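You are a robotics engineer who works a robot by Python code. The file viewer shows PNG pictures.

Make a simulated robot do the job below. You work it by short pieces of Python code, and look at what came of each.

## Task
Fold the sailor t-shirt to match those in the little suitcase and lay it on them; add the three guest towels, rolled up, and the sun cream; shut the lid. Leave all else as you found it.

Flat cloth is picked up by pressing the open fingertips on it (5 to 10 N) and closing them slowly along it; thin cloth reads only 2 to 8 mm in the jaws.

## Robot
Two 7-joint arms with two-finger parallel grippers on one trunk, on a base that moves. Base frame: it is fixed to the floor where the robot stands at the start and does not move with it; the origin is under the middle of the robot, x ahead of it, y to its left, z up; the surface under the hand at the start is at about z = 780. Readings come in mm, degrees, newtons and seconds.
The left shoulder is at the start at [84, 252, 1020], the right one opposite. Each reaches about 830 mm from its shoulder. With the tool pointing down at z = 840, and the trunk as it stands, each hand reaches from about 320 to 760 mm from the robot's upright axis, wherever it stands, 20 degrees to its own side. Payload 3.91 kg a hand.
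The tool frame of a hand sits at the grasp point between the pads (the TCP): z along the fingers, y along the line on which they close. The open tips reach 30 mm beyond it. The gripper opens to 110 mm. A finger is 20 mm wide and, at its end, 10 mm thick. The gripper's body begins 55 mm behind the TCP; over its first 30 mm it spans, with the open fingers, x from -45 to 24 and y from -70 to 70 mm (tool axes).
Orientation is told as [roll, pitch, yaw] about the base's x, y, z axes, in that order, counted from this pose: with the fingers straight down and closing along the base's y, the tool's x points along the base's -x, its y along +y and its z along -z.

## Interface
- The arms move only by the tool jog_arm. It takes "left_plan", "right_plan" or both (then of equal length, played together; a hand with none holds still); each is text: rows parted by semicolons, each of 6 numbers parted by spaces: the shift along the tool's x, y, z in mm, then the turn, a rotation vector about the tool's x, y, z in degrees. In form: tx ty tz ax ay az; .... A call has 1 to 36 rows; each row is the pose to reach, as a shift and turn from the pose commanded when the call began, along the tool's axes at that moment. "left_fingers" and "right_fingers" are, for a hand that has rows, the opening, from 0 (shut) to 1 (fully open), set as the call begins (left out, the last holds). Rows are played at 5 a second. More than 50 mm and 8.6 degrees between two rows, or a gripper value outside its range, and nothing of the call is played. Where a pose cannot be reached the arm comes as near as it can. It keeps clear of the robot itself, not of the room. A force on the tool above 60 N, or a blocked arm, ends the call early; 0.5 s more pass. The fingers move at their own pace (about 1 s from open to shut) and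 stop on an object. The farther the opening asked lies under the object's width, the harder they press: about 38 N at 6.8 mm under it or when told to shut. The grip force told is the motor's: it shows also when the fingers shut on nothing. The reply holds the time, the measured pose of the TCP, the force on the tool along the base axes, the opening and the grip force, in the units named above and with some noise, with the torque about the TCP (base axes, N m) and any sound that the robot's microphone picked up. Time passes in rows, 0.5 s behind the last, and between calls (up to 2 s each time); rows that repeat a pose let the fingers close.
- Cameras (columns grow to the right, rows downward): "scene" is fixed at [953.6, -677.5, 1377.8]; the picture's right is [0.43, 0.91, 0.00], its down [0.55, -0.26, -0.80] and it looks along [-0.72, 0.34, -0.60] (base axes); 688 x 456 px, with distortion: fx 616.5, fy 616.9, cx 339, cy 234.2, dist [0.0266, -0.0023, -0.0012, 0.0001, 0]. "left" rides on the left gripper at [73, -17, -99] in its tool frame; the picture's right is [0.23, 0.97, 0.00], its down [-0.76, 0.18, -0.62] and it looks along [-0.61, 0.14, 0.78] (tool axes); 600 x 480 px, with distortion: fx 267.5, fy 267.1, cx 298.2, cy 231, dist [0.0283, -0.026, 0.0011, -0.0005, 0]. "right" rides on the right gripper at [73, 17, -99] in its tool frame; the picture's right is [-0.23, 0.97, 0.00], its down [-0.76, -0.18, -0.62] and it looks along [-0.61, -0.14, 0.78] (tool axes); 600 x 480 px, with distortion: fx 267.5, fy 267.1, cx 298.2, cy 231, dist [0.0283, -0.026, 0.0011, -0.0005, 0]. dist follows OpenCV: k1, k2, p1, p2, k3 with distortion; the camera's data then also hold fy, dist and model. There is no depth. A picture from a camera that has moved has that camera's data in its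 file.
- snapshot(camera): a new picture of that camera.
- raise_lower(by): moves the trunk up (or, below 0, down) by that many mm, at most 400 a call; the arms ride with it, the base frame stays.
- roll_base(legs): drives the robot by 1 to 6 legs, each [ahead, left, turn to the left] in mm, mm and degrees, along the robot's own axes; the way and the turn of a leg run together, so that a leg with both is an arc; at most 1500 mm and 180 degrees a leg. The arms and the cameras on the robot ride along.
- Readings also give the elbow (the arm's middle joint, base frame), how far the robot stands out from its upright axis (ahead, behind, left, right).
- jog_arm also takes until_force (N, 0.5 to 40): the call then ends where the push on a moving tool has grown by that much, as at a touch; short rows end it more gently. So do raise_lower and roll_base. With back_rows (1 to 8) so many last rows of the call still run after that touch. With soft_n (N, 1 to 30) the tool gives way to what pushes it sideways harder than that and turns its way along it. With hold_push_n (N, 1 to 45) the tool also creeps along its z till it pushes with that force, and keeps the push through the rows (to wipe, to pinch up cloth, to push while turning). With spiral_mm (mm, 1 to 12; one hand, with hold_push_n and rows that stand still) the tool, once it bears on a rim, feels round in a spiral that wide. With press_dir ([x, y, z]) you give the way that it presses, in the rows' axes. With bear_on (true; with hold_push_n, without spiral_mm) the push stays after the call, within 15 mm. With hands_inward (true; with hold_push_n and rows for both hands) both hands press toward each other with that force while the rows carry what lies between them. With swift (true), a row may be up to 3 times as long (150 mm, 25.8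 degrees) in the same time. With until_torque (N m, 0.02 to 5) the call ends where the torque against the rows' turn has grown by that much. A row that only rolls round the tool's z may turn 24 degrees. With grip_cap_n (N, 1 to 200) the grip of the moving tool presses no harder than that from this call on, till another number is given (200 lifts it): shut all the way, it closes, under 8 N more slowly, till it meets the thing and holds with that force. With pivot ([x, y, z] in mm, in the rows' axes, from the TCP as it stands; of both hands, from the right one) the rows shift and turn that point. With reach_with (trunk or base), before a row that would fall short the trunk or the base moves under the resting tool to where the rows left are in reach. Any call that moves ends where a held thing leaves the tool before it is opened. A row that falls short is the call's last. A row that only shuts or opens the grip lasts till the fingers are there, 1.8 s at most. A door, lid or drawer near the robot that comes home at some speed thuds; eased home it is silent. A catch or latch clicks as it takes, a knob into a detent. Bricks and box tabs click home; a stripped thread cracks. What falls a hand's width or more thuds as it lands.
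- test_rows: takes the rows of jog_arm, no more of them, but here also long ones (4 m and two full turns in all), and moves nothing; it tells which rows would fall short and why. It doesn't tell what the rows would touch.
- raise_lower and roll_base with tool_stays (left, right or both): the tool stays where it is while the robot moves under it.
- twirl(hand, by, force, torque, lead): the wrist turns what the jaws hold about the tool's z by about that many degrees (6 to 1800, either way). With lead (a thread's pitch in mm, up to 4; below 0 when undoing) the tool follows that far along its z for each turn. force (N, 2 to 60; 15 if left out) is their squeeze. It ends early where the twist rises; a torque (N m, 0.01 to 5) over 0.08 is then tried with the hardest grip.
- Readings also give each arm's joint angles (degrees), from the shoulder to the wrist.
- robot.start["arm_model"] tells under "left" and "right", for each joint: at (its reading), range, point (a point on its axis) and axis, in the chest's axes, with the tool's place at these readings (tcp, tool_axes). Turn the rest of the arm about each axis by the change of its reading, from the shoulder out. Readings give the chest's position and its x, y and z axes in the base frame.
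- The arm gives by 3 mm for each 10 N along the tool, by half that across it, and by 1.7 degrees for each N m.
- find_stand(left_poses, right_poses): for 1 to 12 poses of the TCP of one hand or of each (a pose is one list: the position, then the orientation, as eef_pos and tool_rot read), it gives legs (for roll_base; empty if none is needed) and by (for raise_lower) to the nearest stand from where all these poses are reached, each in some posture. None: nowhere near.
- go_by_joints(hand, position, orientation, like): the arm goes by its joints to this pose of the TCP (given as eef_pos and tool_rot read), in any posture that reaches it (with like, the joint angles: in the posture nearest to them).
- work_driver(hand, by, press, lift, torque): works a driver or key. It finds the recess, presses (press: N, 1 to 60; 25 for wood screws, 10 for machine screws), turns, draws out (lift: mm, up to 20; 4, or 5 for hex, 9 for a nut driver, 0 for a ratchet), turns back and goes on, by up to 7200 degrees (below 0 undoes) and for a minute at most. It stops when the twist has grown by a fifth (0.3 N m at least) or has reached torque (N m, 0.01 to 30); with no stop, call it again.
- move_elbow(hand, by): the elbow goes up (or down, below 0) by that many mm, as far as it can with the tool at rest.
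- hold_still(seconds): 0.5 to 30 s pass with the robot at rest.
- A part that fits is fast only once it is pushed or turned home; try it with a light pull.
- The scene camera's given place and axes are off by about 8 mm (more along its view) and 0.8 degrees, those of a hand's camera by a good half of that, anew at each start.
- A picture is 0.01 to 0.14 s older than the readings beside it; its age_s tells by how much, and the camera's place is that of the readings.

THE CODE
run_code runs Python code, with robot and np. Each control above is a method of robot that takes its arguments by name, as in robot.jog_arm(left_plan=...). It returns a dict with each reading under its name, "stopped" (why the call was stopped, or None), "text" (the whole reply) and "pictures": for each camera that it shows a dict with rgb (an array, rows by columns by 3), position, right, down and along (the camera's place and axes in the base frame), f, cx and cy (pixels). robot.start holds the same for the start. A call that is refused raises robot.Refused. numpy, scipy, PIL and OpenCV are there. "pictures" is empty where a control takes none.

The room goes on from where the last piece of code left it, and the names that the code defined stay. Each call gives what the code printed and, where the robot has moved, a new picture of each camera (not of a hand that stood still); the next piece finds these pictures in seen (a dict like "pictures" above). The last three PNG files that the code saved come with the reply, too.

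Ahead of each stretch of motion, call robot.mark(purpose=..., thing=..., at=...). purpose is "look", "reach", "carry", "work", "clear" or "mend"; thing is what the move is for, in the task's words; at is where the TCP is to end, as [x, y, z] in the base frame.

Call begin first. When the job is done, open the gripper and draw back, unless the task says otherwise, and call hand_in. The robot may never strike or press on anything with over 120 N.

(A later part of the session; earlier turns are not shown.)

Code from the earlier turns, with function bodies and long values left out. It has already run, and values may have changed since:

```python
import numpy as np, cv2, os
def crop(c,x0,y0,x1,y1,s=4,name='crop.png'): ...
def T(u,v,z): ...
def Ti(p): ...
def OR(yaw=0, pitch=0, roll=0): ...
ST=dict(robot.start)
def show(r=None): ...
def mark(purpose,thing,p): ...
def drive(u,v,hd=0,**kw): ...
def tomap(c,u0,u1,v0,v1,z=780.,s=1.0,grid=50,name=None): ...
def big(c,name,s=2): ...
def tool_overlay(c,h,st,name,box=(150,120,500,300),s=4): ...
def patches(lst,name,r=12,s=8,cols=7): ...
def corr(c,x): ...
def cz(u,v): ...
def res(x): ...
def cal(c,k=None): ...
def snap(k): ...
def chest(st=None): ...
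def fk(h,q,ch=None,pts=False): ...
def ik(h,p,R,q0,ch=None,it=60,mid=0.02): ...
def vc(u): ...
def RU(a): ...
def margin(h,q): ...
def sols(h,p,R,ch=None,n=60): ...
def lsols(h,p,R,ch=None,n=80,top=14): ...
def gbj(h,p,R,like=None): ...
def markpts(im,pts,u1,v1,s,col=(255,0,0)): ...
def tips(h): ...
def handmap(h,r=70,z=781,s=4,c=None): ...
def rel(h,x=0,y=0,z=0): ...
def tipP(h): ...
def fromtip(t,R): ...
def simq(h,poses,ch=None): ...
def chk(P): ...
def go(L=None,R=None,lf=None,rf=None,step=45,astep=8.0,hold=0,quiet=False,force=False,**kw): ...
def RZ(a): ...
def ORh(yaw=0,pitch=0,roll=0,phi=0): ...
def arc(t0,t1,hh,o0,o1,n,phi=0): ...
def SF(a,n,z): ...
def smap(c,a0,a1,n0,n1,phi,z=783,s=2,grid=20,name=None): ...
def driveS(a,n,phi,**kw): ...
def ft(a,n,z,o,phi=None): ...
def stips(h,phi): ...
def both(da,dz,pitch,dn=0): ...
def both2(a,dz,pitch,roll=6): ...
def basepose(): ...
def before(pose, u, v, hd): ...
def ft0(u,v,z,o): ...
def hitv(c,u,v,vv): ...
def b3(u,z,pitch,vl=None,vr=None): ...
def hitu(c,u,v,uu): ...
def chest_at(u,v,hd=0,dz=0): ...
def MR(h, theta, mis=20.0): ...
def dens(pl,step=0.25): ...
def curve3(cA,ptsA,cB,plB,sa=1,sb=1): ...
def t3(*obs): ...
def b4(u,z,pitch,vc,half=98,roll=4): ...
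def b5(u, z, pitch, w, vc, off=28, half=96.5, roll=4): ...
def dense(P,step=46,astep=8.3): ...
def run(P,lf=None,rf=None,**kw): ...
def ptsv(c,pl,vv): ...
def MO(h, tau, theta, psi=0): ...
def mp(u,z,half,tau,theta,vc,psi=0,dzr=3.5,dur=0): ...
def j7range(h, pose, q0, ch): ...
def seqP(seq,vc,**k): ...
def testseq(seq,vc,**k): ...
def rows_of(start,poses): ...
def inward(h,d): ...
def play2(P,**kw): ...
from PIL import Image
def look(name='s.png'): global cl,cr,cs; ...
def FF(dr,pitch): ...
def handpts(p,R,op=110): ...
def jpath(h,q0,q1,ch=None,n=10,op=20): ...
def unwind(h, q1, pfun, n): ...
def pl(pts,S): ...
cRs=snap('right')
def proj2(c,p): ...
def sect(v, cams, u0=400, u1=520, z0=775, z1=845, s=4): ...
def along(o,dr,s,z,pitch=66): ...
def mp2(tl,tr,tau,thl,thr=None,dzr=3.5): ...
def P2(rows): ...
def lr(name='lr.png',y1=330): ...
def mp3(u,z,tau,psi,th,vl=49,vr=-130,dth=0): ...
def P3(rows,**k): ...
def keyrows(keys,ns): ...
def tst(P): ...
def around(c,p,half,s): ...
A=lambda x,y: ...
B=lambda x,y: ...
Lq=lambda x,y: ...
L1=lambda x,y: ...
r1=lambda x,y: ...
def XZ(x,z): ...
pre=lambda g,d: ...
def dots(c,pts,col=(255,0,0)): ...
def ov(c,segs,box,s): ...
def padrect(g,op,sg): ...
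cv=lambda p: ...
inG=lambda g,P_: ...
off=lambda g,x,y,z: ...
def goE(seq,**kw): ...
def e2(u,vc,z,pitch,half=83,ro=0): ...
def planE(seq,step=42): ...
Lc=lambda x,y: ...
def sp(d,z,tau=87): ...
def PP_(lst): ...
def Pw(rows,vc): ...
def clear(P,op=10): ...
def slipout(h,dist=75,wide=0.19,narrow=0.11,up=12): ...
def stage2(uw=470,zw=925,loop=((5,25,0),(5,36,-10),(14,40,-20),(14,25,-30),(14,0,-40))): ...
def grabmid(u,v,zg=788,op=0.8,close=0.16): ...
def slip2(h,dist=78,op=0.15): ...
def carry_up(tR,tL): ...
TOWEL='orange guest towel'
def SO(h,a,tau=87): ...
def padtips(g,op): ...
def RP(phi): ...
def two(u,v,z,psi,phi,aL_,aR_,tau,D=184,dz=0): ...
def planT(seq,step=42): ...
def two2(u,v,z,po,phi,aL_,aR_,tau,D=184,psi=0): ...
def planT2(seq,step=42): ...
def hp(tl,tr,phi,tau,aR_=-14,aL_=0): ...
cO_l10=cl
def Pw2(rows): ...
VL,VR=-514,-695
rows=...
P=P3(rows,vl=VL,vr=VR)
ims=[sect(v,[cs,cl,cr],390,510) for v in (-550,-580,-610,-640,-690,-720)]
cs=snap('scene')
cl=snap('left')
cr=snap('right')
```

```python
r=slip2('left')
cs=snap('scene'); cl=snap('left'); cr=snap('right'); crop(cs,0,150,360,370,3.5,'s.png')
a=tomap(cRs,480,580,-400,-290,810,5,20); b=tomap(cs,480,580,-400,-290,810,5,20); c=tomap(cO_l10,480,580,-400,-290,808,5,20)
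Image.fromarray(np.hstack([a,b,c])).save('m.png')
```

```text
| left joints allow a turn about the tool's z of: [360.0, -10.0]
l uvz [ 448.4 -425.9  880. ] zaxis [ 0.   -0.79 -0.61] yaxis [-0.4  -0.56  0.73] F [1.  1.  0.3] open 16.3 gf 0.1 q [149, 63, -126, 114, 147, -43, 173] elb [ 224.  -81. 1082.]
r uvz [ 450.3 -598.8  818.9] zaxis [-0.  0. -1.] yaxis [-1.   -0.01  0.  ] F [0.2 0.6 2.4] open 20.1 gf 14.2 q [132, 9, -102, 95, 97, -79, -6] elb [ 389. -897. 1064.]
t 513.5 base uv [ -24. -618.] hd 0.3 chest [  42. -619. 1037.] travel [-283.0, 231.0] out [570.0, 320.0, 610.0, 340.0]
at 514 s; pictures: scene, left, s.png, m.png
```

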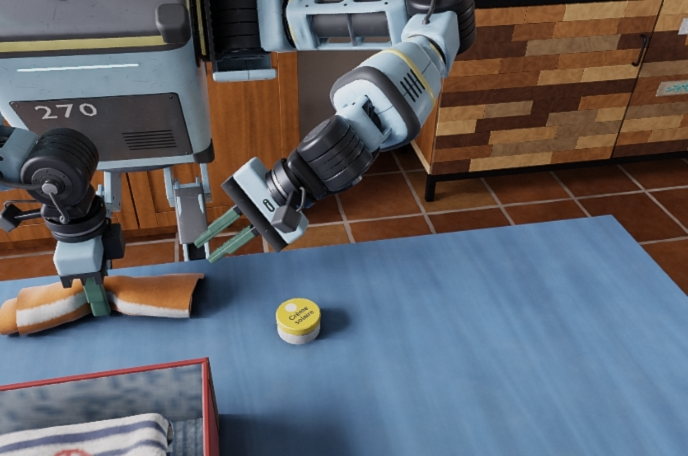

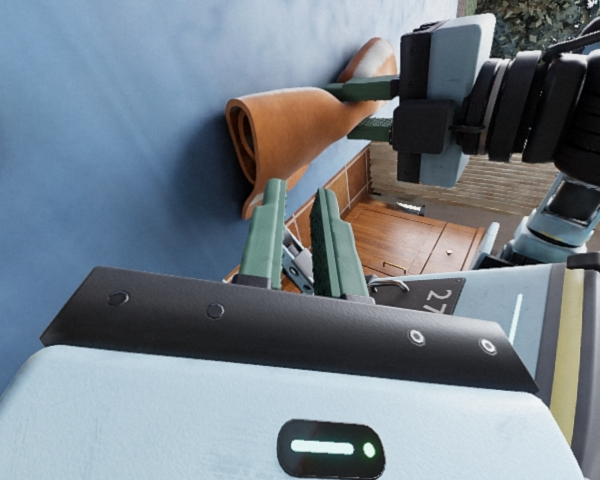

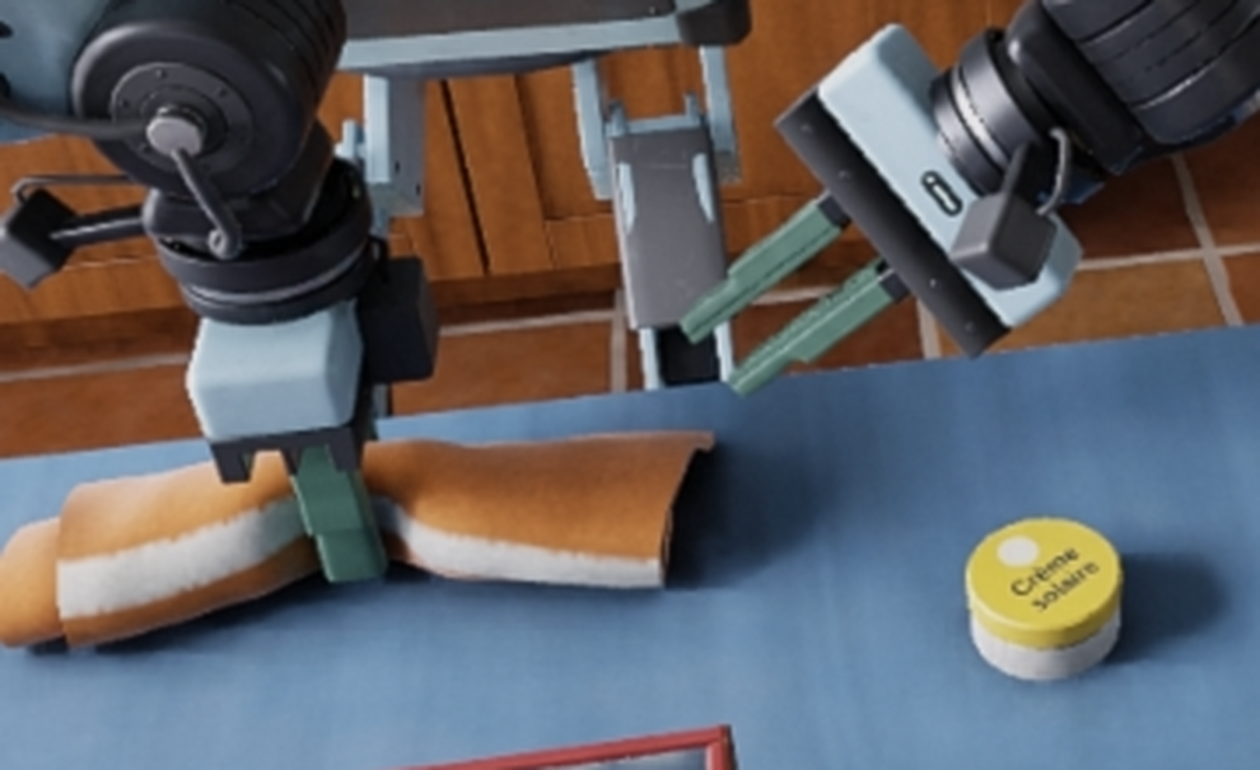

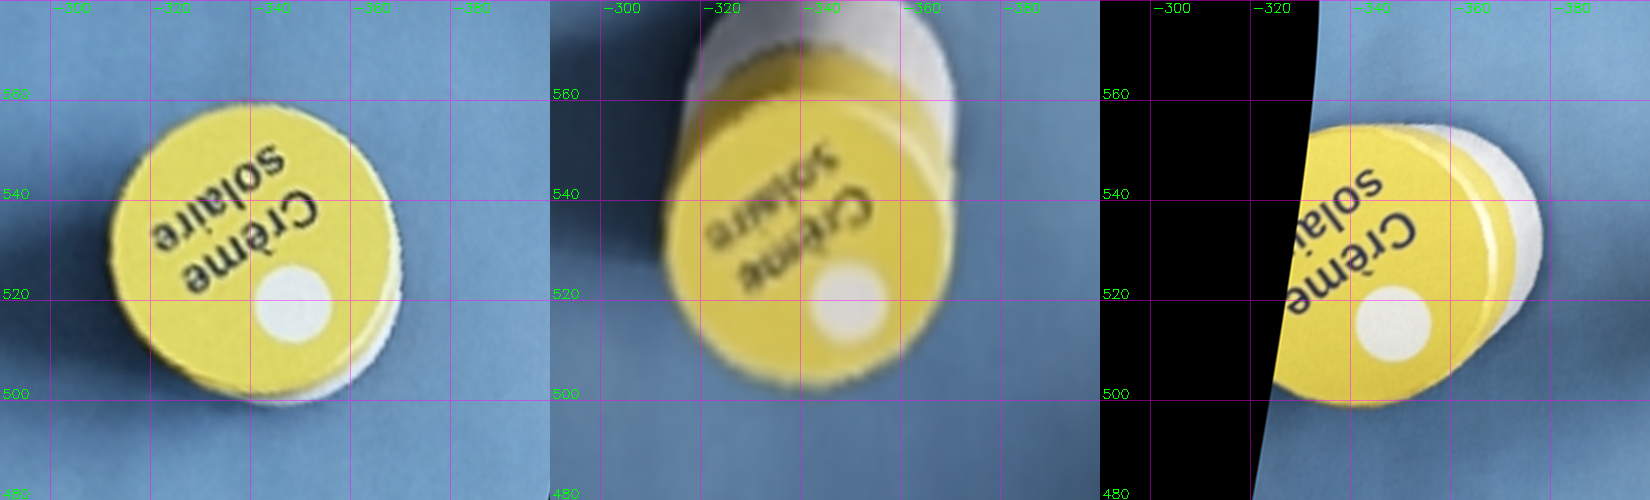

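```python
JP=24
for bu,bv in [(185,-740),(170,-760),(160,-780)]:
    ch=chest_at(bu,bv,0)
    qr,er=ik('right',*ft0(897,-917,800,(90,10,0)),np.array([125,10,-95,50,90,-80,-30.]),ch)
    ql,el=ik('left',*ft0(905,-728,797,(0,JP,0)),np.array([125,10,-95,50,90,-70,70.]),ch)
    print(bu,bv,qr.round(),round(er,1),ql.round(),round(el,1),Ti(fk('left',ql,ch,True)[2][3]).round(),Ti(fk('right',qr,ch,True)[2][3]).round())
RJ=OR(0,JP,0); tJ=np.array([532.5,-341,786])
gJ=fromtip(tJ,RJ); pJ=(gJ[0]+T(-14,0,62),RJ)
qJ,e=ik('left',*pJ,np.array([130,45,-90,110,80,-75,70.])); print(qJ.round(),e)
t0=tipP('left'); t1=Ti(pJ[0]+RJ[:,2]*30); print(t0,t1,unwind('left',qJ,None,None))
PL=unwind('left',qJ,pl([t0,(t0[0]+10,t0[1]+12,885),(500,-365,885),t1],[0,.25,.7,1]),14)
P={'left':PL}; print(tst(P)); clear(P,88)
print(handpts(*gJ,88).round().astype(int).tolist())
```

```text
185 -740 [126.  18. -96.  54.  88. -79. -54.] 0.0 [ 127.    2. -102.   54.   80.  -68.   57.] 0.0 [ 602. -508. 1036.] [  591. -1069.  1032.]
170 -760 [125.  12. -95.  44.  89. -79. -58.] 0.0 [ 127.    3. -102.   51.   80.  -67.   53.] 0.0 [ 587. -523. 1033.] [  582. -1053.  1029.]
160 -780 [125.   5. -95.  34.  90. -79. -61.] 0.1 [ 126.    5. -101.   50.   81.  -66.   50.] 0.0 [ 578. -534. 1032.] [  575. -1037.  1026.]
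[131.  61. -94. 120.  73. -78.  62.] 0.0002446139143926339
[ 448.42907482 -449.6684857   861.67486975] [ 518.5 -341.   848. ] 172.50448972203128
every row is in reach
left low [830, 843, 856, 866, 874, 878, 873, 870, 868, 867, 859, 852, 847, 844] over case ['-', '-', '-', '-', '-', '-', '-', '-', '-', '-', '-', '-', '-', '-']
[[539, -411, 882], [527, -411, 909], [539, -271, 882], [527, -271, 909], [476, -411, 854], [464, -411, 881], [476, -271, 854], [464, -271, 881], [542, -395, 790], [542, -287, 790], [523, -395, 782], [523, -287, 782], [398, -341, 867], [413, -311, 874], [413, -371, 874]]
at 514 s; pictures: scene
```

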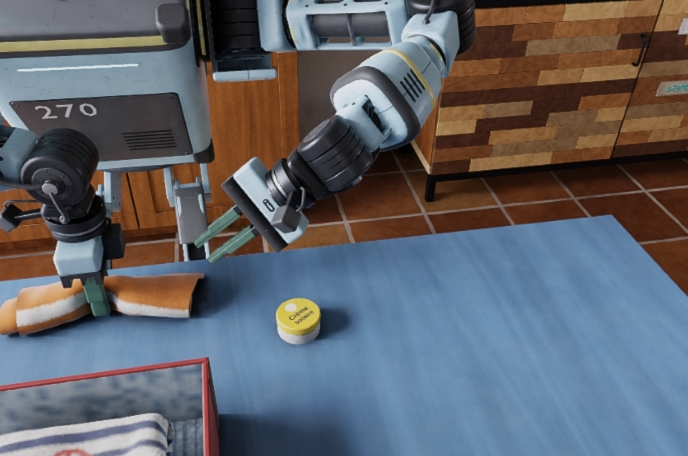

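```python
mark('reach','sun cream',gJ[0])
r=play2(P,lf=0.75,swift=True)
cs=snap('scene'); cl=snap('left')
th=np.linspace(0,2*np.pi,40); circ=[(528+29*np.cos(t),-341+29*np.sin(t),808) for t in th]
Image.fromarray(ov(cl,[(circ,(255,0,0))]+[(x,(255,0,0)) for x in padtips(gJ,82)],(130,20,480,300),3)).save('a.png')
tomap(cl,480,580,-400,-290,808,5,20,'m.png')
```

```text
| left joints allow a turn about the tool's z of: [240.0, -110.0]
l uvz [ 506.9 -342.3  876. ] zaxis [ 0.41  0.   -0.91] yaxis [-0.  1.  0.] F [0.7 0.1 0.5] open 82.3 gf 0.1 q [149, 58, -115, 120, 77, -69, 64] elb [ 246.  -99. 1095.]
r uvz [ 450.3 -598.8  818.8] zaxis [-0.  0. -1.] yaxis [-1.   -0.01  0.  ] F [0.2 0.1 2.3] open 20.1 gf 14.4 q [132, 9, -102, 95, 97, -79, -6] elb [ 389. -897. 1063.]
t 517.0 base uv [ -24. -618.] hd 0.3 chest [  42. -619. 1035.] travel [-283.0, 231.0] out [550.0, 320.0, 590.0, 340.0]
at 517 s; pictures: scene, left, a.png, m.png
```

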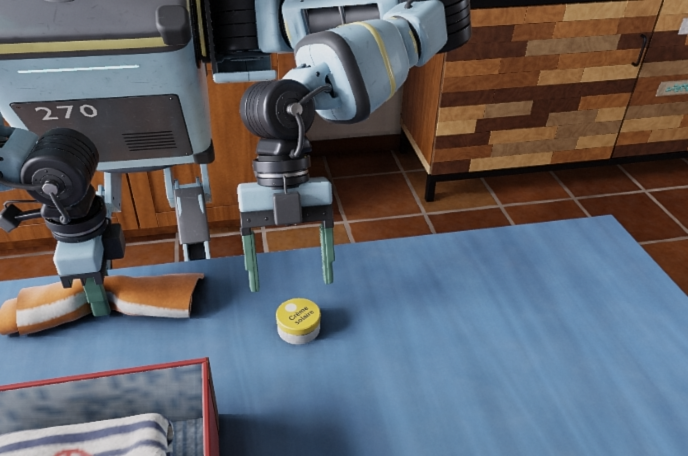

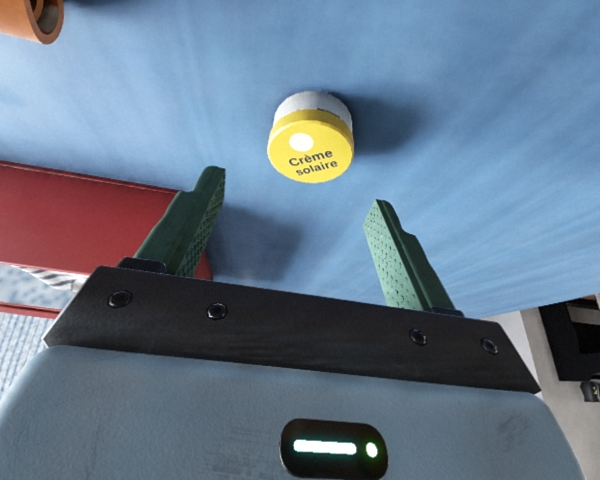

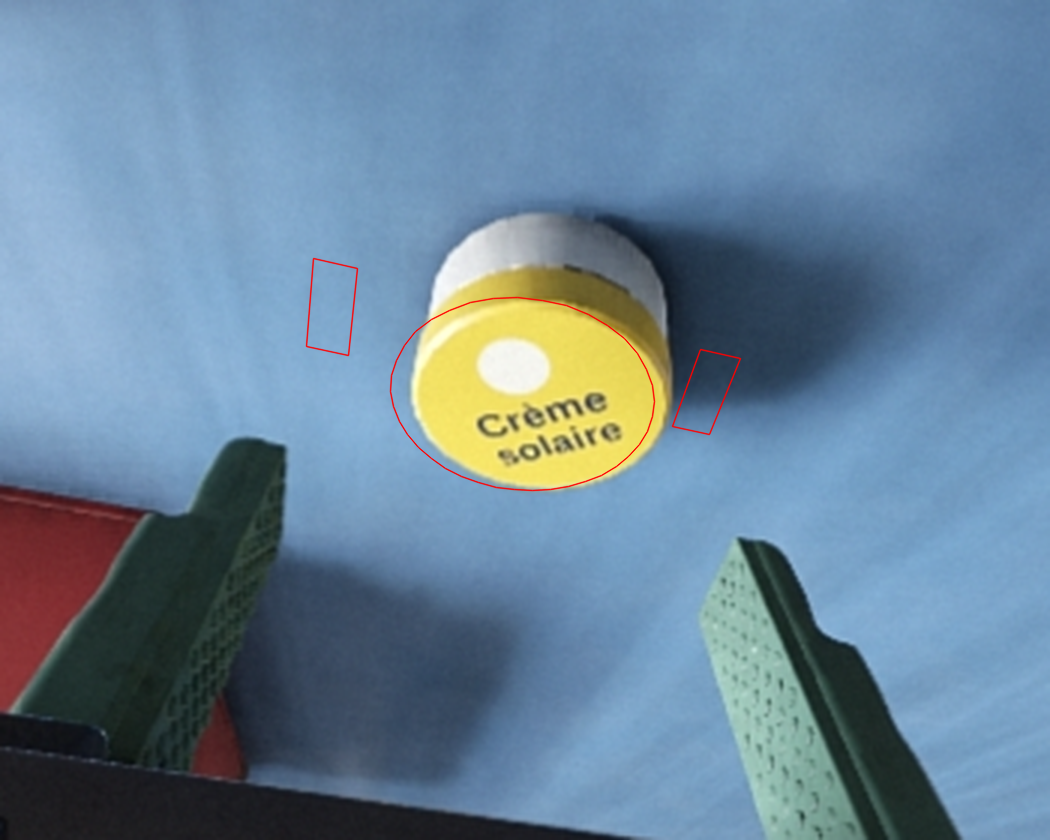

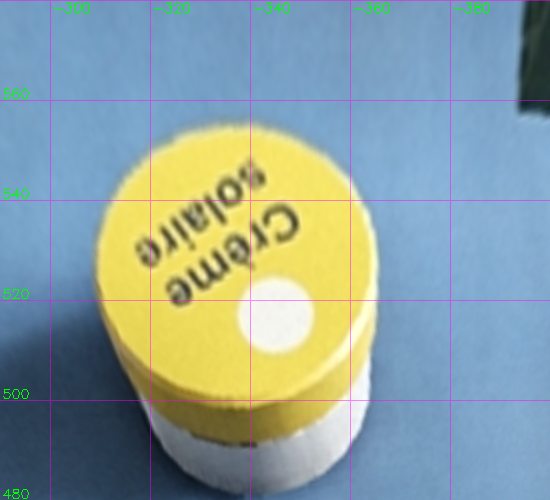

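```python
tJ=np.array([531.5,-337.5,786]); gJ=fromtip(tJ,RJ)
W=[fromtip(t,RJ) for t in [(524,-338.5,828),(529,-337.5,808),(531,-337.5,793),tuple(tJ)]]
r=play2({'left':W},quiet=True)
r=play2({'left':[gJ]},lf=0,grip_cap_n=15)
cs=snap('scene'); cl=snap('left'); crop(cs,220,230,380,370,5,'s.png'); print(tipP('left'))
```

```text
| left joints allow a turn about the tool's z of: [240.0, -110.0]
  | left joints allow a turn about the tool's z of: [240.0, -110.0]
l uvz [ 519.4 -337.7  813.6] zaxis [ 0.41  0.   -0.91] yaxis [-0.  1.  0.] F [0.7 0.2 0.6] open 62.6 gf 0.0 q [140, 57, -116, 117, 69, -63, 66] elb [ 260. -103. 1067.]
r uvz [ 450.3 -598.7  818.8] zaxis [-0.  0. -1.] yaxis [-1.   -0.01  0.  ] F [0.1 0.2 2.7] open 20.1 gf 14.4 q [132, 9, -102, 95, 97, -79, -6] elb [ 389. -897. 1063.]
t 520.2 base uv [ -24. -618.] hd 0.3 chest [  42. -619. 1035.] travel [-283.0, 231.0] out [560.0, 320.0, 590.0, 340.0]
[ 531.62690609 -337.64550669  786.19363627]
at 520 s; pictures: scene, left, s.png
```

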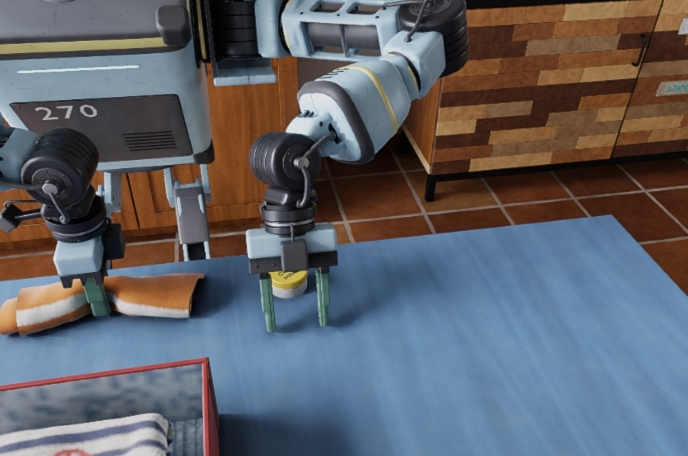

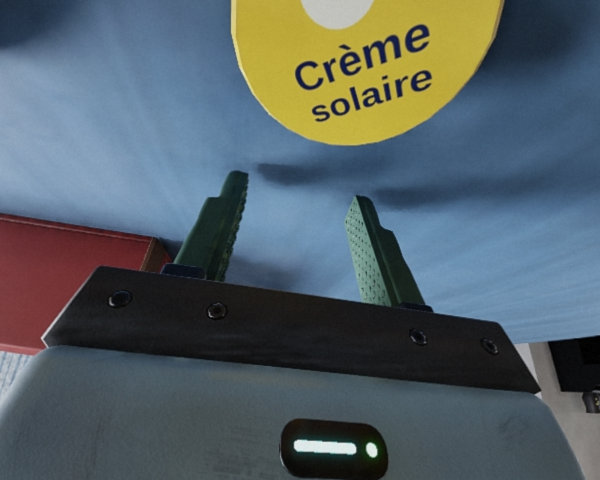

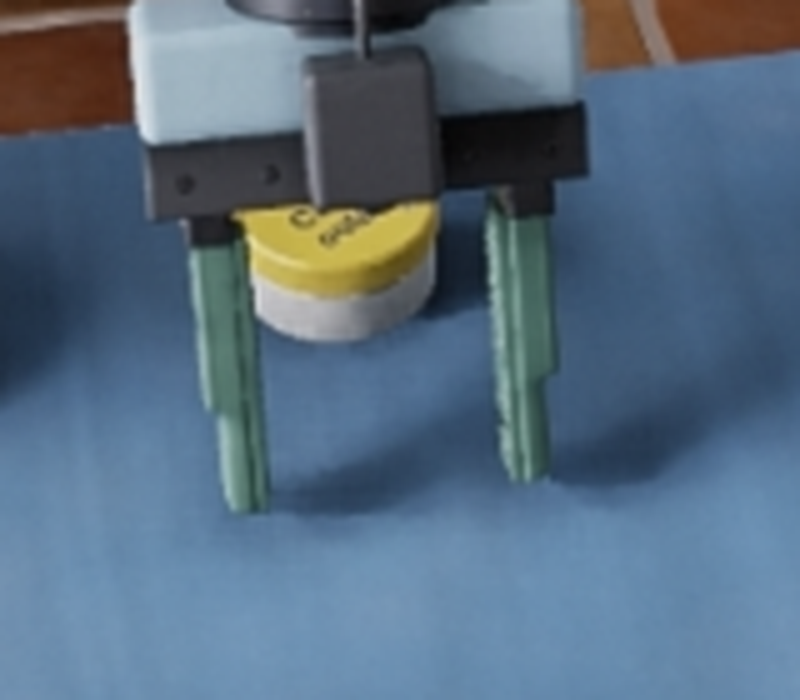

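```python
print(r['text'])
cs2=snap('scene'); cl2=snap('left')
a=tomap(cl2,390,510,-400,-280,808,5,20); b=tomap(cs2,390,510,-400,-280,810,5,20); c=tomap(cs,390,510,-400,-280,810,5,20)
Image.fromarray(np.hstack([a,b,c])).save('m.png'); show()
```

```text
clock: 520.2
left_eef_pos: [411.1, -463.5, 813.6]
left_tool_rot: [0.0, -24.0, -15.2]
left_contact_force: [0.7, 0.0, 0.6]
left_moment: [0.02, 0.1, 0.0]
left_opening: 62.6
left_gripper_force: 0.0
left_joint angles: [140.5, 56.9, -116.4, 117.0, 69.4, -63.2, 66.2]
left_elbow: [223.2, -167.8, 1067.1]
right_eef_pos: [275.1, -696.8, 818.8]
right_tool_rot: [0.1, -0.1, 75.0]
right_contact_force: [0.2, 0.2, 2.7]
right_moment: [-0.04, 0.0, 0.04]
right_opening: 20.1
right_gripper_force: 14.4
right_joint angles: [132.4, 9.4, -101.7, 94.9, 97.1, -78.9, -6.5]
right_elbow: [137.1, -968.0, 1063.1]
left joints allow a turn about the tool's z of: [240.0, -110.0]
trunk travel left (down, up): [-283.0, 231.0]
robot x, y, heading: [-187.0, -589.6, -15.1]
stands out: [560.0, 320.0, 590.0, 340.0]
chest position: [-123.7, -607.8, 1035.0]
chest axes: [[0.7948, -0.2199, -0.5656], [0.2666, 0.9638, 0.0], [0.5452, -0.1508, 0.8247]]
l uvz [ 519.4 -337.7  813.6] zaxis [ 0.41  0.   -0.91] yaxis [-0.  1.  0.] F [0.7 0.2 0.6] open 62.6 gf 0.0 q [140, 57, -116, 117, 69, -63, 66] elb [ 260. -103. 1067.]
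r uvz [ 450.3 -598.7  818.8] zaxis [-0.  0. -1.] yaxis [-1.   -0.01  0.  ] F [0.1 0.2 2.7] open 20.1 gf 14.4 q [132, 9, -102, 95, 97, -79, -6] elb [ 389. -897. 1063.]
t 520.2 base uv [ -24. -618.] hd 0.3 chest [  42. -619. 1035.] travel [-283.0, 231.0] out [560.0, 320.0, 590.0, 340.0]
at 523 s; pictures: m.png
```

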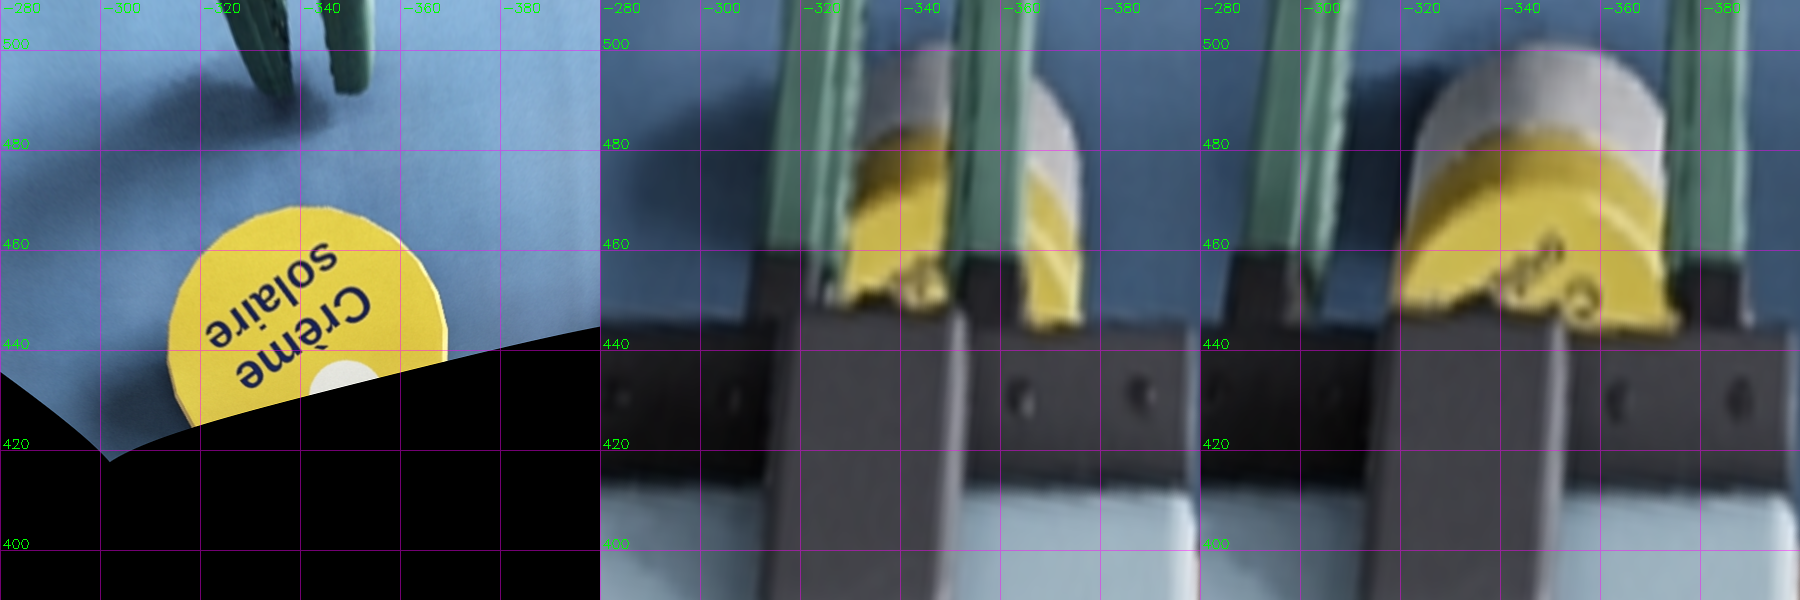

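```python
tJ=np.array([445.5,-341,786]); gJ=fromtip(tJ,RJ)
W=[fromtip(t,RJ) for t in [(530,-338,788),(526,-339,790),(518,-340,791),(503,-341,791),(480,-341,790),(458,-341,788),tuple(tJ)]]
print(tst({'left':W}))
mark('mend','sun cream',gJ[0])
r=play2({'left':W},lf=0.76,grip_cap_n=200)
cs=snap('scene'); cl=snap('left'); crop(cs,220,200,380,340,5,'s.png'); print(tipP('left'))
tomap(cl,390,510,-400,-280,808,5,20,'m.png')
```

```text
every row is in reach
  | left joints allow a turn about the tool's z of: [250.0, -100.0]
l uvz [ 433.6 -340.6  812.8] zaxis [ 0.41 -0.   -0.91] yaxis [ 0.  1. -0.] F [0.7 0.1 0.5] open 83.0 gf 0.2 q [143, 66, -119, 135, 63, -69, 75] elb [ 217.  -74. 1059.]
r uvz [ 450.3 -598.7  818.8] zaxis [-0.  0. -1.] yaxis [-1.   -0.01  0.  ] F [-0.3  0.   2.3] open 20.1 gf 14.4 q [133, 9, -102, 95, 98, -79, -6] elb [ 389. -896. 1065.]
t 525.2 base uv [ -24. -618.] hd 0.3 chest [  42. -619. 1032.] travel [-283.0, 231.0] out [530.0, 320.0, 610.0, 340.0]
[ 445.86143029 -340.67524733  785.41501639]
at 525 s; pictures: scene, left, s.png, m.png
```

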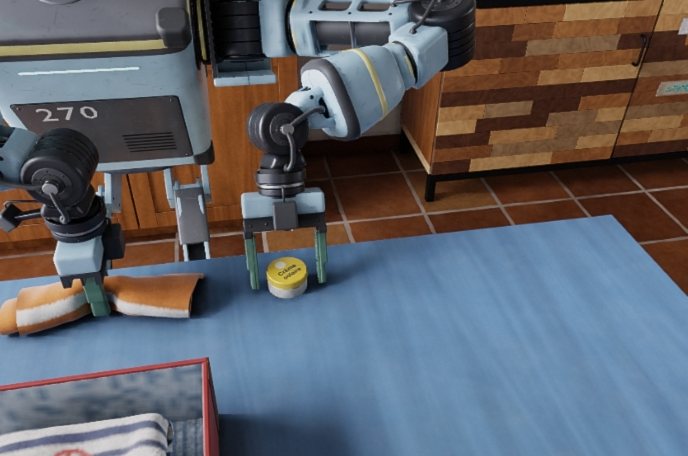

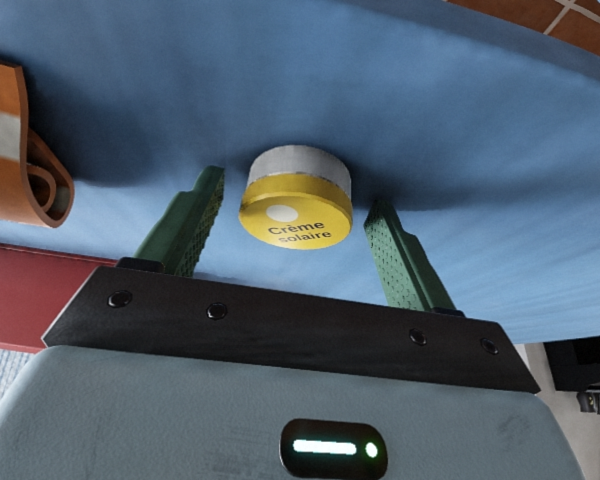

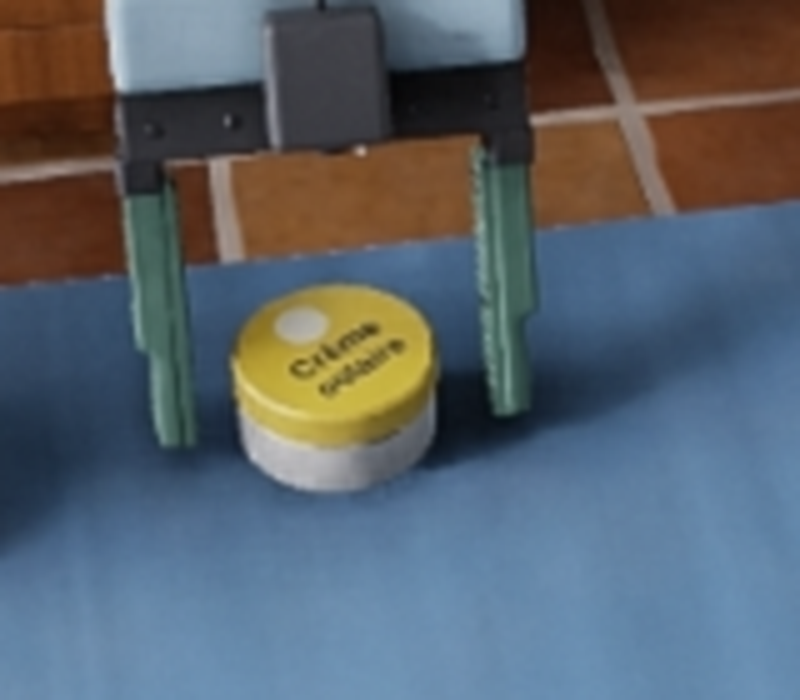

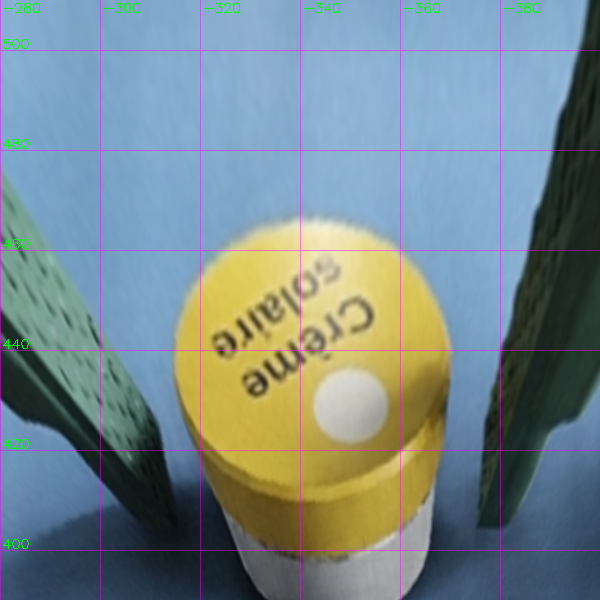

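```python
tJ=np.array([447.5,-342,786]); gJ=fromtip(tJ,RJ)
r=play2({'left':[gJ]*8},lf=0,grip_cap_n=15)
cs=snap('scene'); cl=snap('left'); crop(cs,220,200,380,340,5,'s.png'); print(tipP('left'))
```

```text
| left joints allow a turn about the tool's z of: [250.0, -100.0]
l uvz [ 435.  -342.2  814.1] zaxis [ 0.41 -0.   -0.91] yaxis [-0.  1. -0.] F [0.9 0.2 0.5] open 56.4 gf 13.6 q [145, 65, -121, 135, 64, -68, 76] elb [ 220.  -77. 1065.]
r uvz [ 450.3 -598.7  818.6] zaxis [-0.  0. -1.] yaxis [-1.   -0.01  0.  ] F [-0.1 -0.2  2.3] open 20.1 gf 15.1 q [133, 9, -102, 95, 98, -79, -6] elb [ 389. -896. 1065.]
t 527.0 base uv [ -24. -618.] hd 0.3 chest [  42. -619. 1032.] travel [-283.0, 231.0] out [530.0, 320.0, 610.0, 340.0]
[ 447.23403831 -342.18250787  786.71501639]
at 527 s; pictures: scene, left, s.png
```

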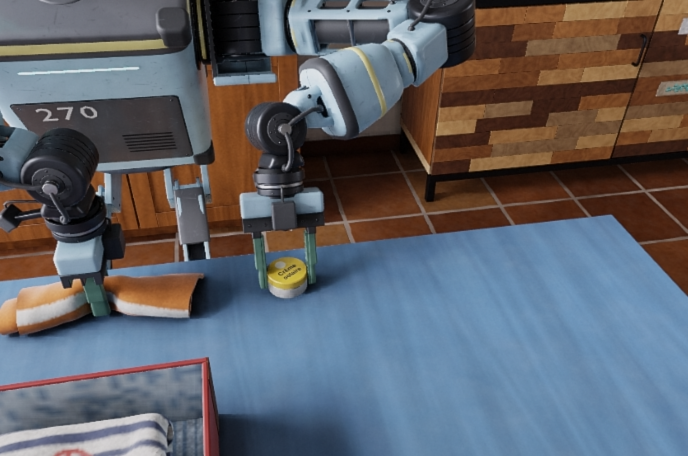

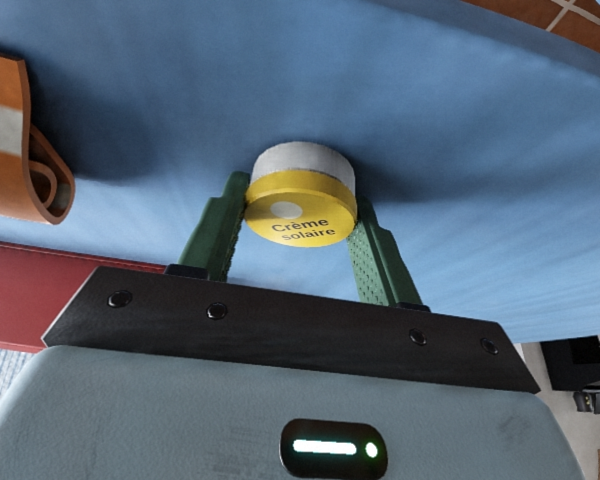

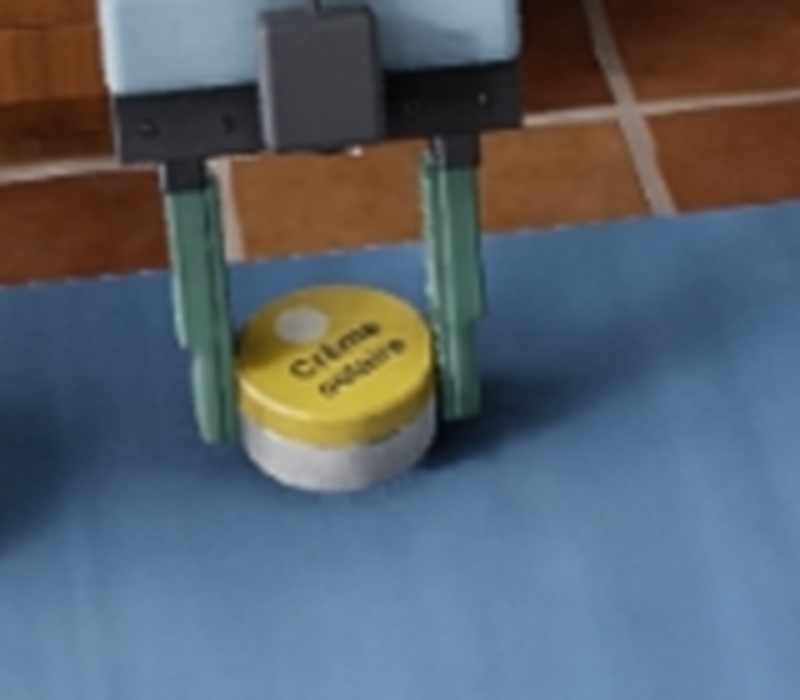

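```python
n=10; s0=tipP('right'); l0=tipP('left')
fR=pl([s0,s0+(0,0,14),s0+(8,-8,70),(530,-670,940),(655,-785,975)],[0,.1,.3,.62,1])
fL=pl([l0,l0+(0,0,14),l0+(6,-4,70),(495,-385,930),(561,-455,965)],[0,.1,.3,.62,1])
P={'right':[ft0(*fR(k/n),(90,4*k/n,0)) for k in range(1,n+1)],'left':[fromtip(fL(k/n),RJ) for k in range(1,n+1)]}
P=dense(P,step=49); print(len(P['left']),tst(P)); clear(P,60)
mark('carry',TOWEL,T(892,-917,830))
r=play2(P)
cs=snap('scene'); cl=snap('left'); cr=snap('right')
if ST['left_opening']>50 and ST['right_opening']>15:
    drive(175,-750,0)
    cs=snap('scene'); cl=snap('left'); cr=snap('right')
tomap(cr,620,1020,-1100,-620,800,2,50,'m.png'); tomap(cl,620,1020,-1100,-440,800,2,50,'m2.png')
```

```text
10 every row is in reach
right low [802, 830, 858, 883, 908, 933, 945, 954, 963, 972] over case ['-', '-', '-', '-', '-', '-', '-', 958, 968, 977]
left low [797, 825, 853, 876, 898, 921, 933, 943, 952, 961] over case ['-', '-', '-', '-', '-', '-', '-', '-', '-', '-']
  | left joints allow a turn about the tool's z of: [230.0, -100.0]
  | right joints allow a turn about the tool's z of: [230.0, -110.0]
l uvz [ 550.  -455.5  990.8] zaxis [ 0.4   0.01 -0.92] yaxis [-0.    1.    0.01] F [ 0.4  0.2 -0.7] open 56.4 gf 13.8 q [150, 37, -99, 103, 90, -83, 66] elb [ 317. -191. 1141.]
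r uvz [ 651.8 -786.1 1004.4] zaxis [ 0.06 -0.   -1.  ] yaxis [-1.   -0.   -0.06] F [-0.4 -0.2 -0.9] open 20.1 gf 13.3 q [143, 14, -95, 46, 101, -99, -58] elb [ 373. -923. 1123.]
t 530.4 base uv [ -24. -618.] hd 0.3 chest [  43. -619. 1034.] travel [-283.0, 231.0] out [730.0, 320.0, 490.0, 370.0]
l uvz [ 746.6 -590.7  991.1] zaxis [ 0.4   0.01 -0.92] yaxis [0.   1.   0.01] F [0.7 0.1 0. ] open 56.4 gf 13.9 q [150, 37, -99, 103, 90, -83, 66] elb [ 515. -326. 1142.]
r uvz [ 847.9 -920.7 1004.6] zaxis [ 0.07 -0.01 -1.  ] yaxis [-1.    0.   -0.07] F [-0.2  0.  -0.8] open 20.1 gf 13.4 q [143, 14, -95, 47, 101, -99, -57] elb [  568. -1058.  1124.]
t 532.9 base uv [ 172. -750.] hd -0.2 chest [ 239. -752. 1034.] travel [-282.0, 232.0] out [730.0, 320.0, 490.0, 370.0]
at 533 s; pictures: scene, right, left, m.png, m2.png
```

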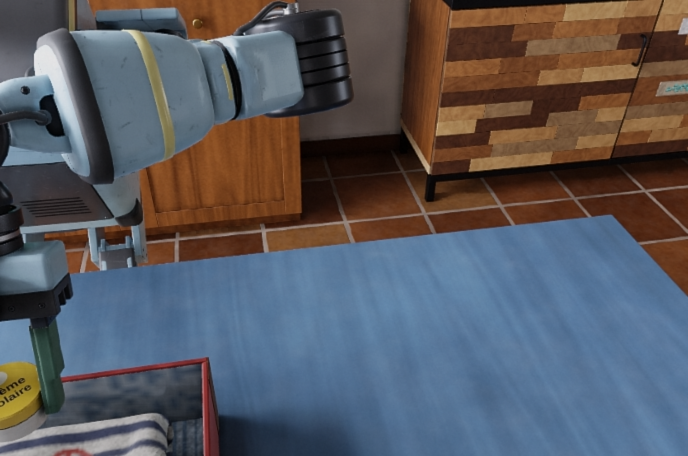

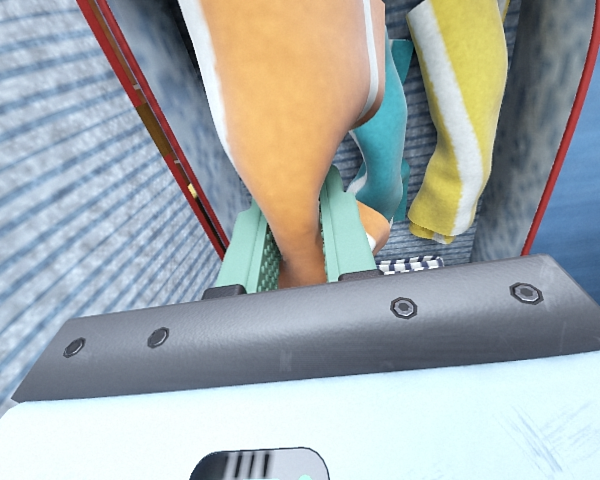

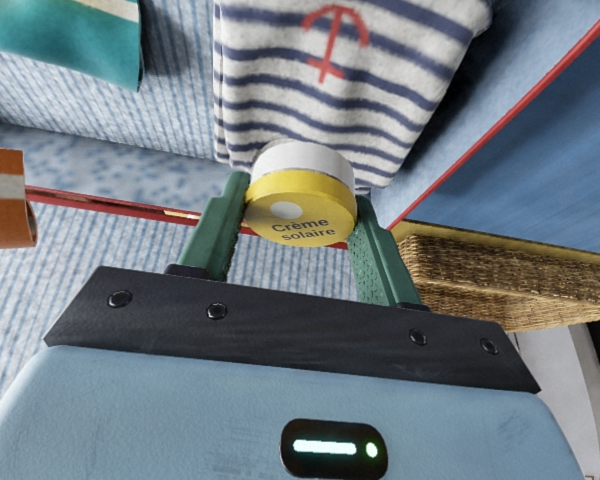

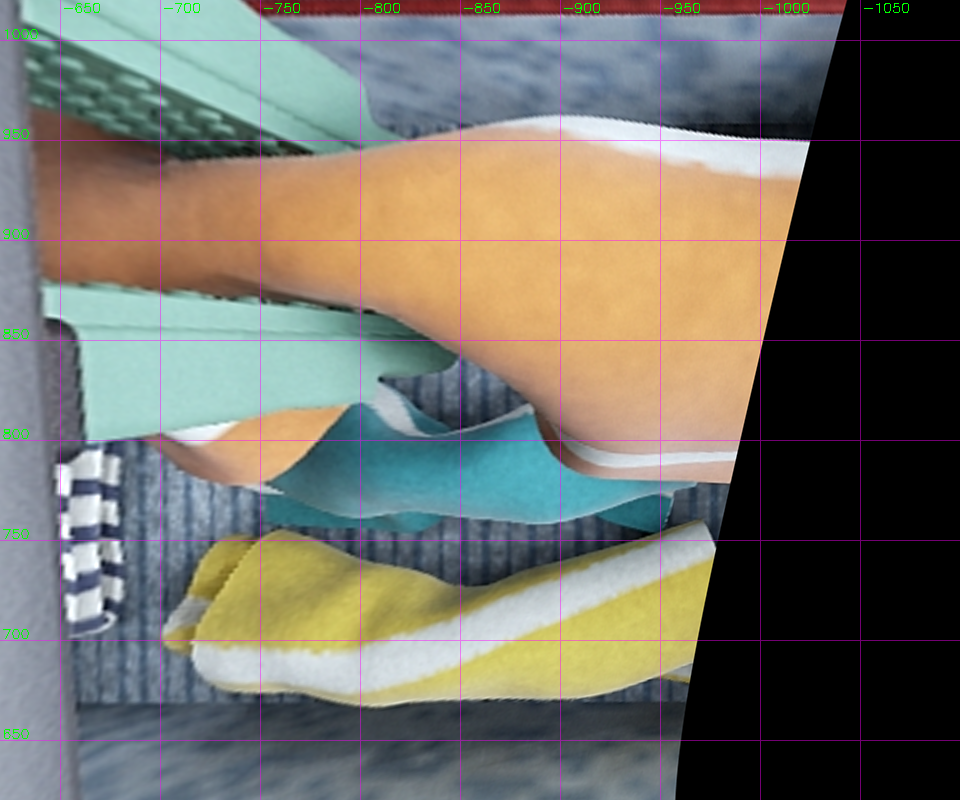

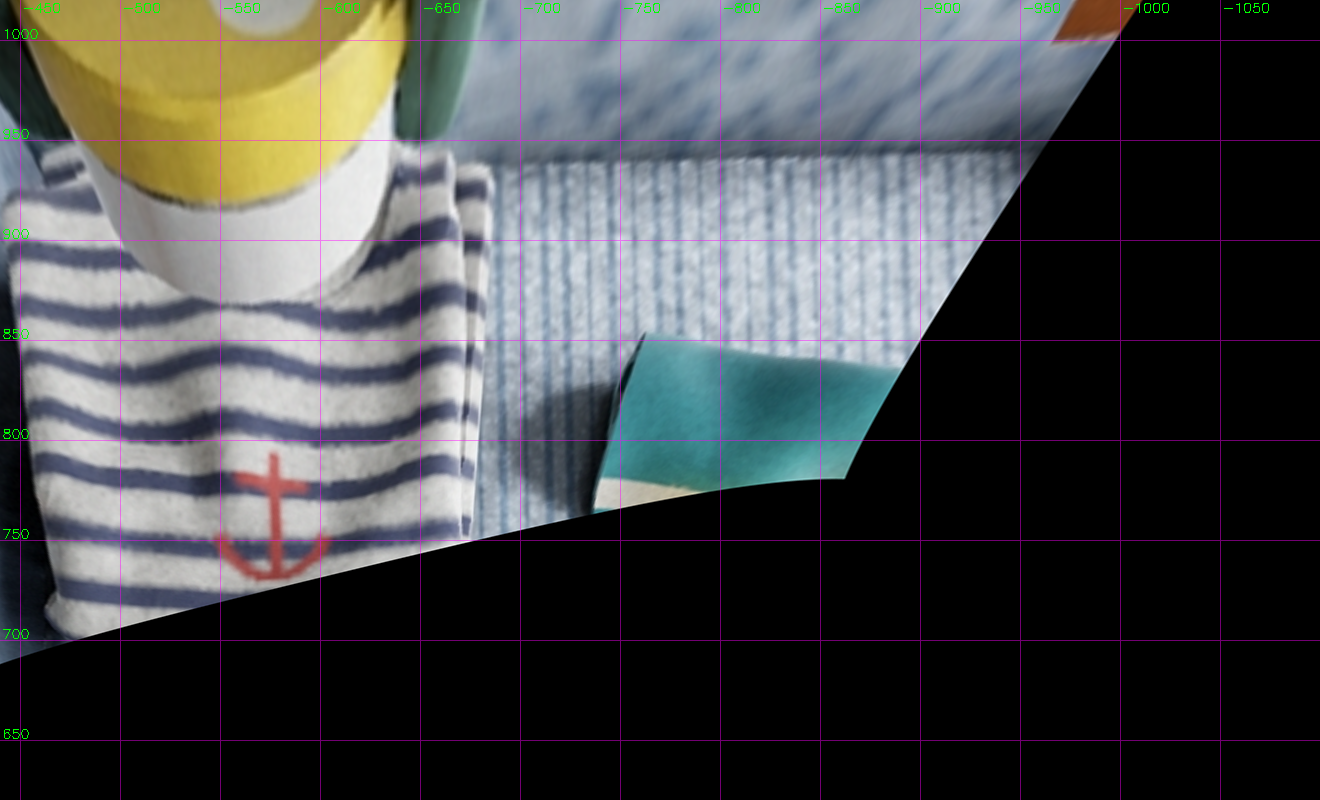

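```python
W=[ft0(u,-916,z,(90,p,0)) for u,z,p in [(878,945,8),(900,900,12),(908,860,14),(910,832,14),(906,814,14),(899,804,14),(895,800,14)]]
P=dense({'right':W}); print(tst(P)); print(handpts(*W[3],20)[:,0].max(),handpts(*W[-1],55).round().astype(int).tolist())
r=play2(P)
cr=snap('right'); cl=snap('left'); Image.fromarray(cr['rgb']).save('pre.png')
```

```text
every row is in reach
957.3573397133481 [[942, -871, 899], [935, -871, 929], [807, -871, 866], [799, -871, 895], [942, -940, 899], [935, -940, 929], [807, -940, 866], [799, -940, 895], [931, -906, 809], [859, -906, 791], [931, -926, 809], [859, -926, 791], [864, -1006, 925], [835, -989, 918], [893, -989, 932]]
  | right joints allow a turn about the tool's z of: [220.0, -120.0]
l uvz [ 746.6 -590.5  991.3] zaxis [ 0.4   0.   -0.92] yaxis [-0.  1.  0.] F [ 0.7 -0.  -0.2] open 56.4 gf 14.1 q [150, 37, -99, 103, 90, -83, 66] elb [ 515. -326. 1141.]
r uvz [ 887.7 -916.   830. ] zaxis [ 0.24 -0.   -0.97] yaxis [-0.97 -0.   -0.24] F [ 0.3 -0.6  1.4] open 19.7 gf 13.0 q [128, 18, -100, 56, 89, -74, -51] elb [  580. -1078.  1039.]
t 535.7 base uv [ 172. -750.] hd -0.2 chest [ 239. -752. 1034.] travel [-282.0, 232.0] out [760.0, 320.0, 490.0, 400.0]
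at 536 s; pictures: scene, right, pre.png
```

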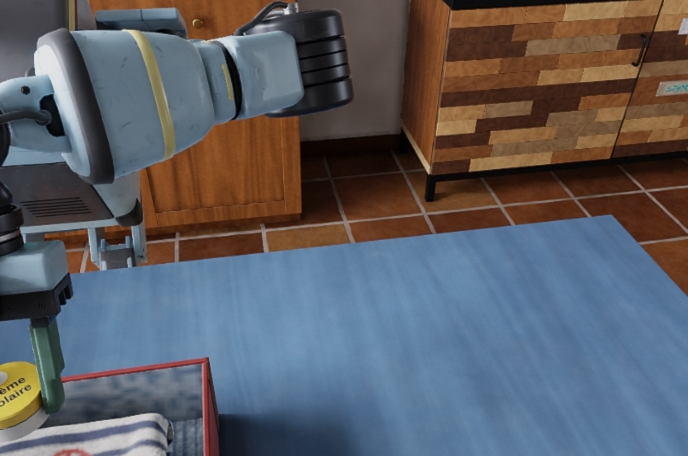

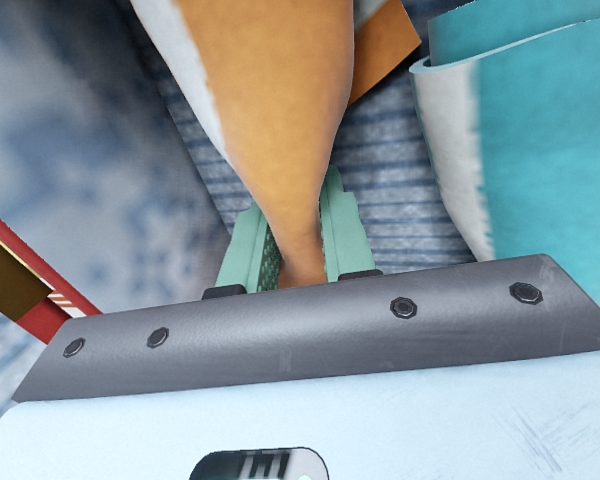

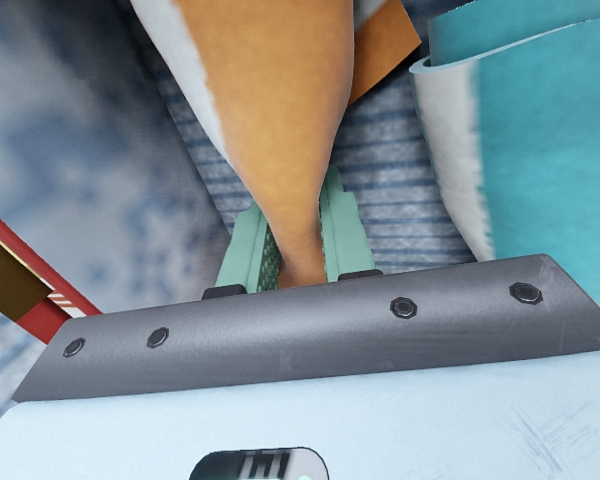

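```python
W=[ft0(u,v,z,(90,p,0)) for u,v,z,p in [(895,-916,801,14),(895,-916,802,14),(894,-916,810,14),(890,-916,833,13),(882,-918,872,12),(865,-925,915,10),(835,-938,950,8)]]
P={'right':W}; print(tst(P))
mark('clear',TOWEL,W[-1][0])
r=play2(P,rf=0.58)
cs=snap('scene'); cl=snap('left'); cr=snap('right'); cC_r1=cr
tomap(cr,620,1020,-1100,-620,805,2,50,'m.png'); tomap(cl,620,1020,-1100,-440,805,2,50,'m2.png')
```

```text
every row is in reach
  | right joints allow a turn about the tool's z of: [220.0, -120.0]
l uvz [ 747.  -590.3  990.8] zaxis [ 0.4   0.   -0.92] yaxis [-0.  1.  0.] F [ 0.8  0.1 -0.2] open 56.4 gf 13.9 q [150, 37, -99, 103, 90, -83, 66] elb [ 516. -326. 1142.]
r uvz [ 830.8 -937.6  978.6] zaxis [ 0.14  0.   -0.99] yaxis [-0.99 -0.   -0.14] F [ 0.2 -0.  -0.5] open 63.9 gf 0.1 q [142, 24, -95, 66, 98, -92, -49] elb [  556. -1116.  1115.]
t 537.6 base uv [ 172. -750.] hd -0.2 chest [ 240. -752. 1034.] travel [-282.0, 232.0] out [710.0, 320.0, 500.0, 430.0]
at 538 s; pictures: scene, right, m.png, m2.png
```

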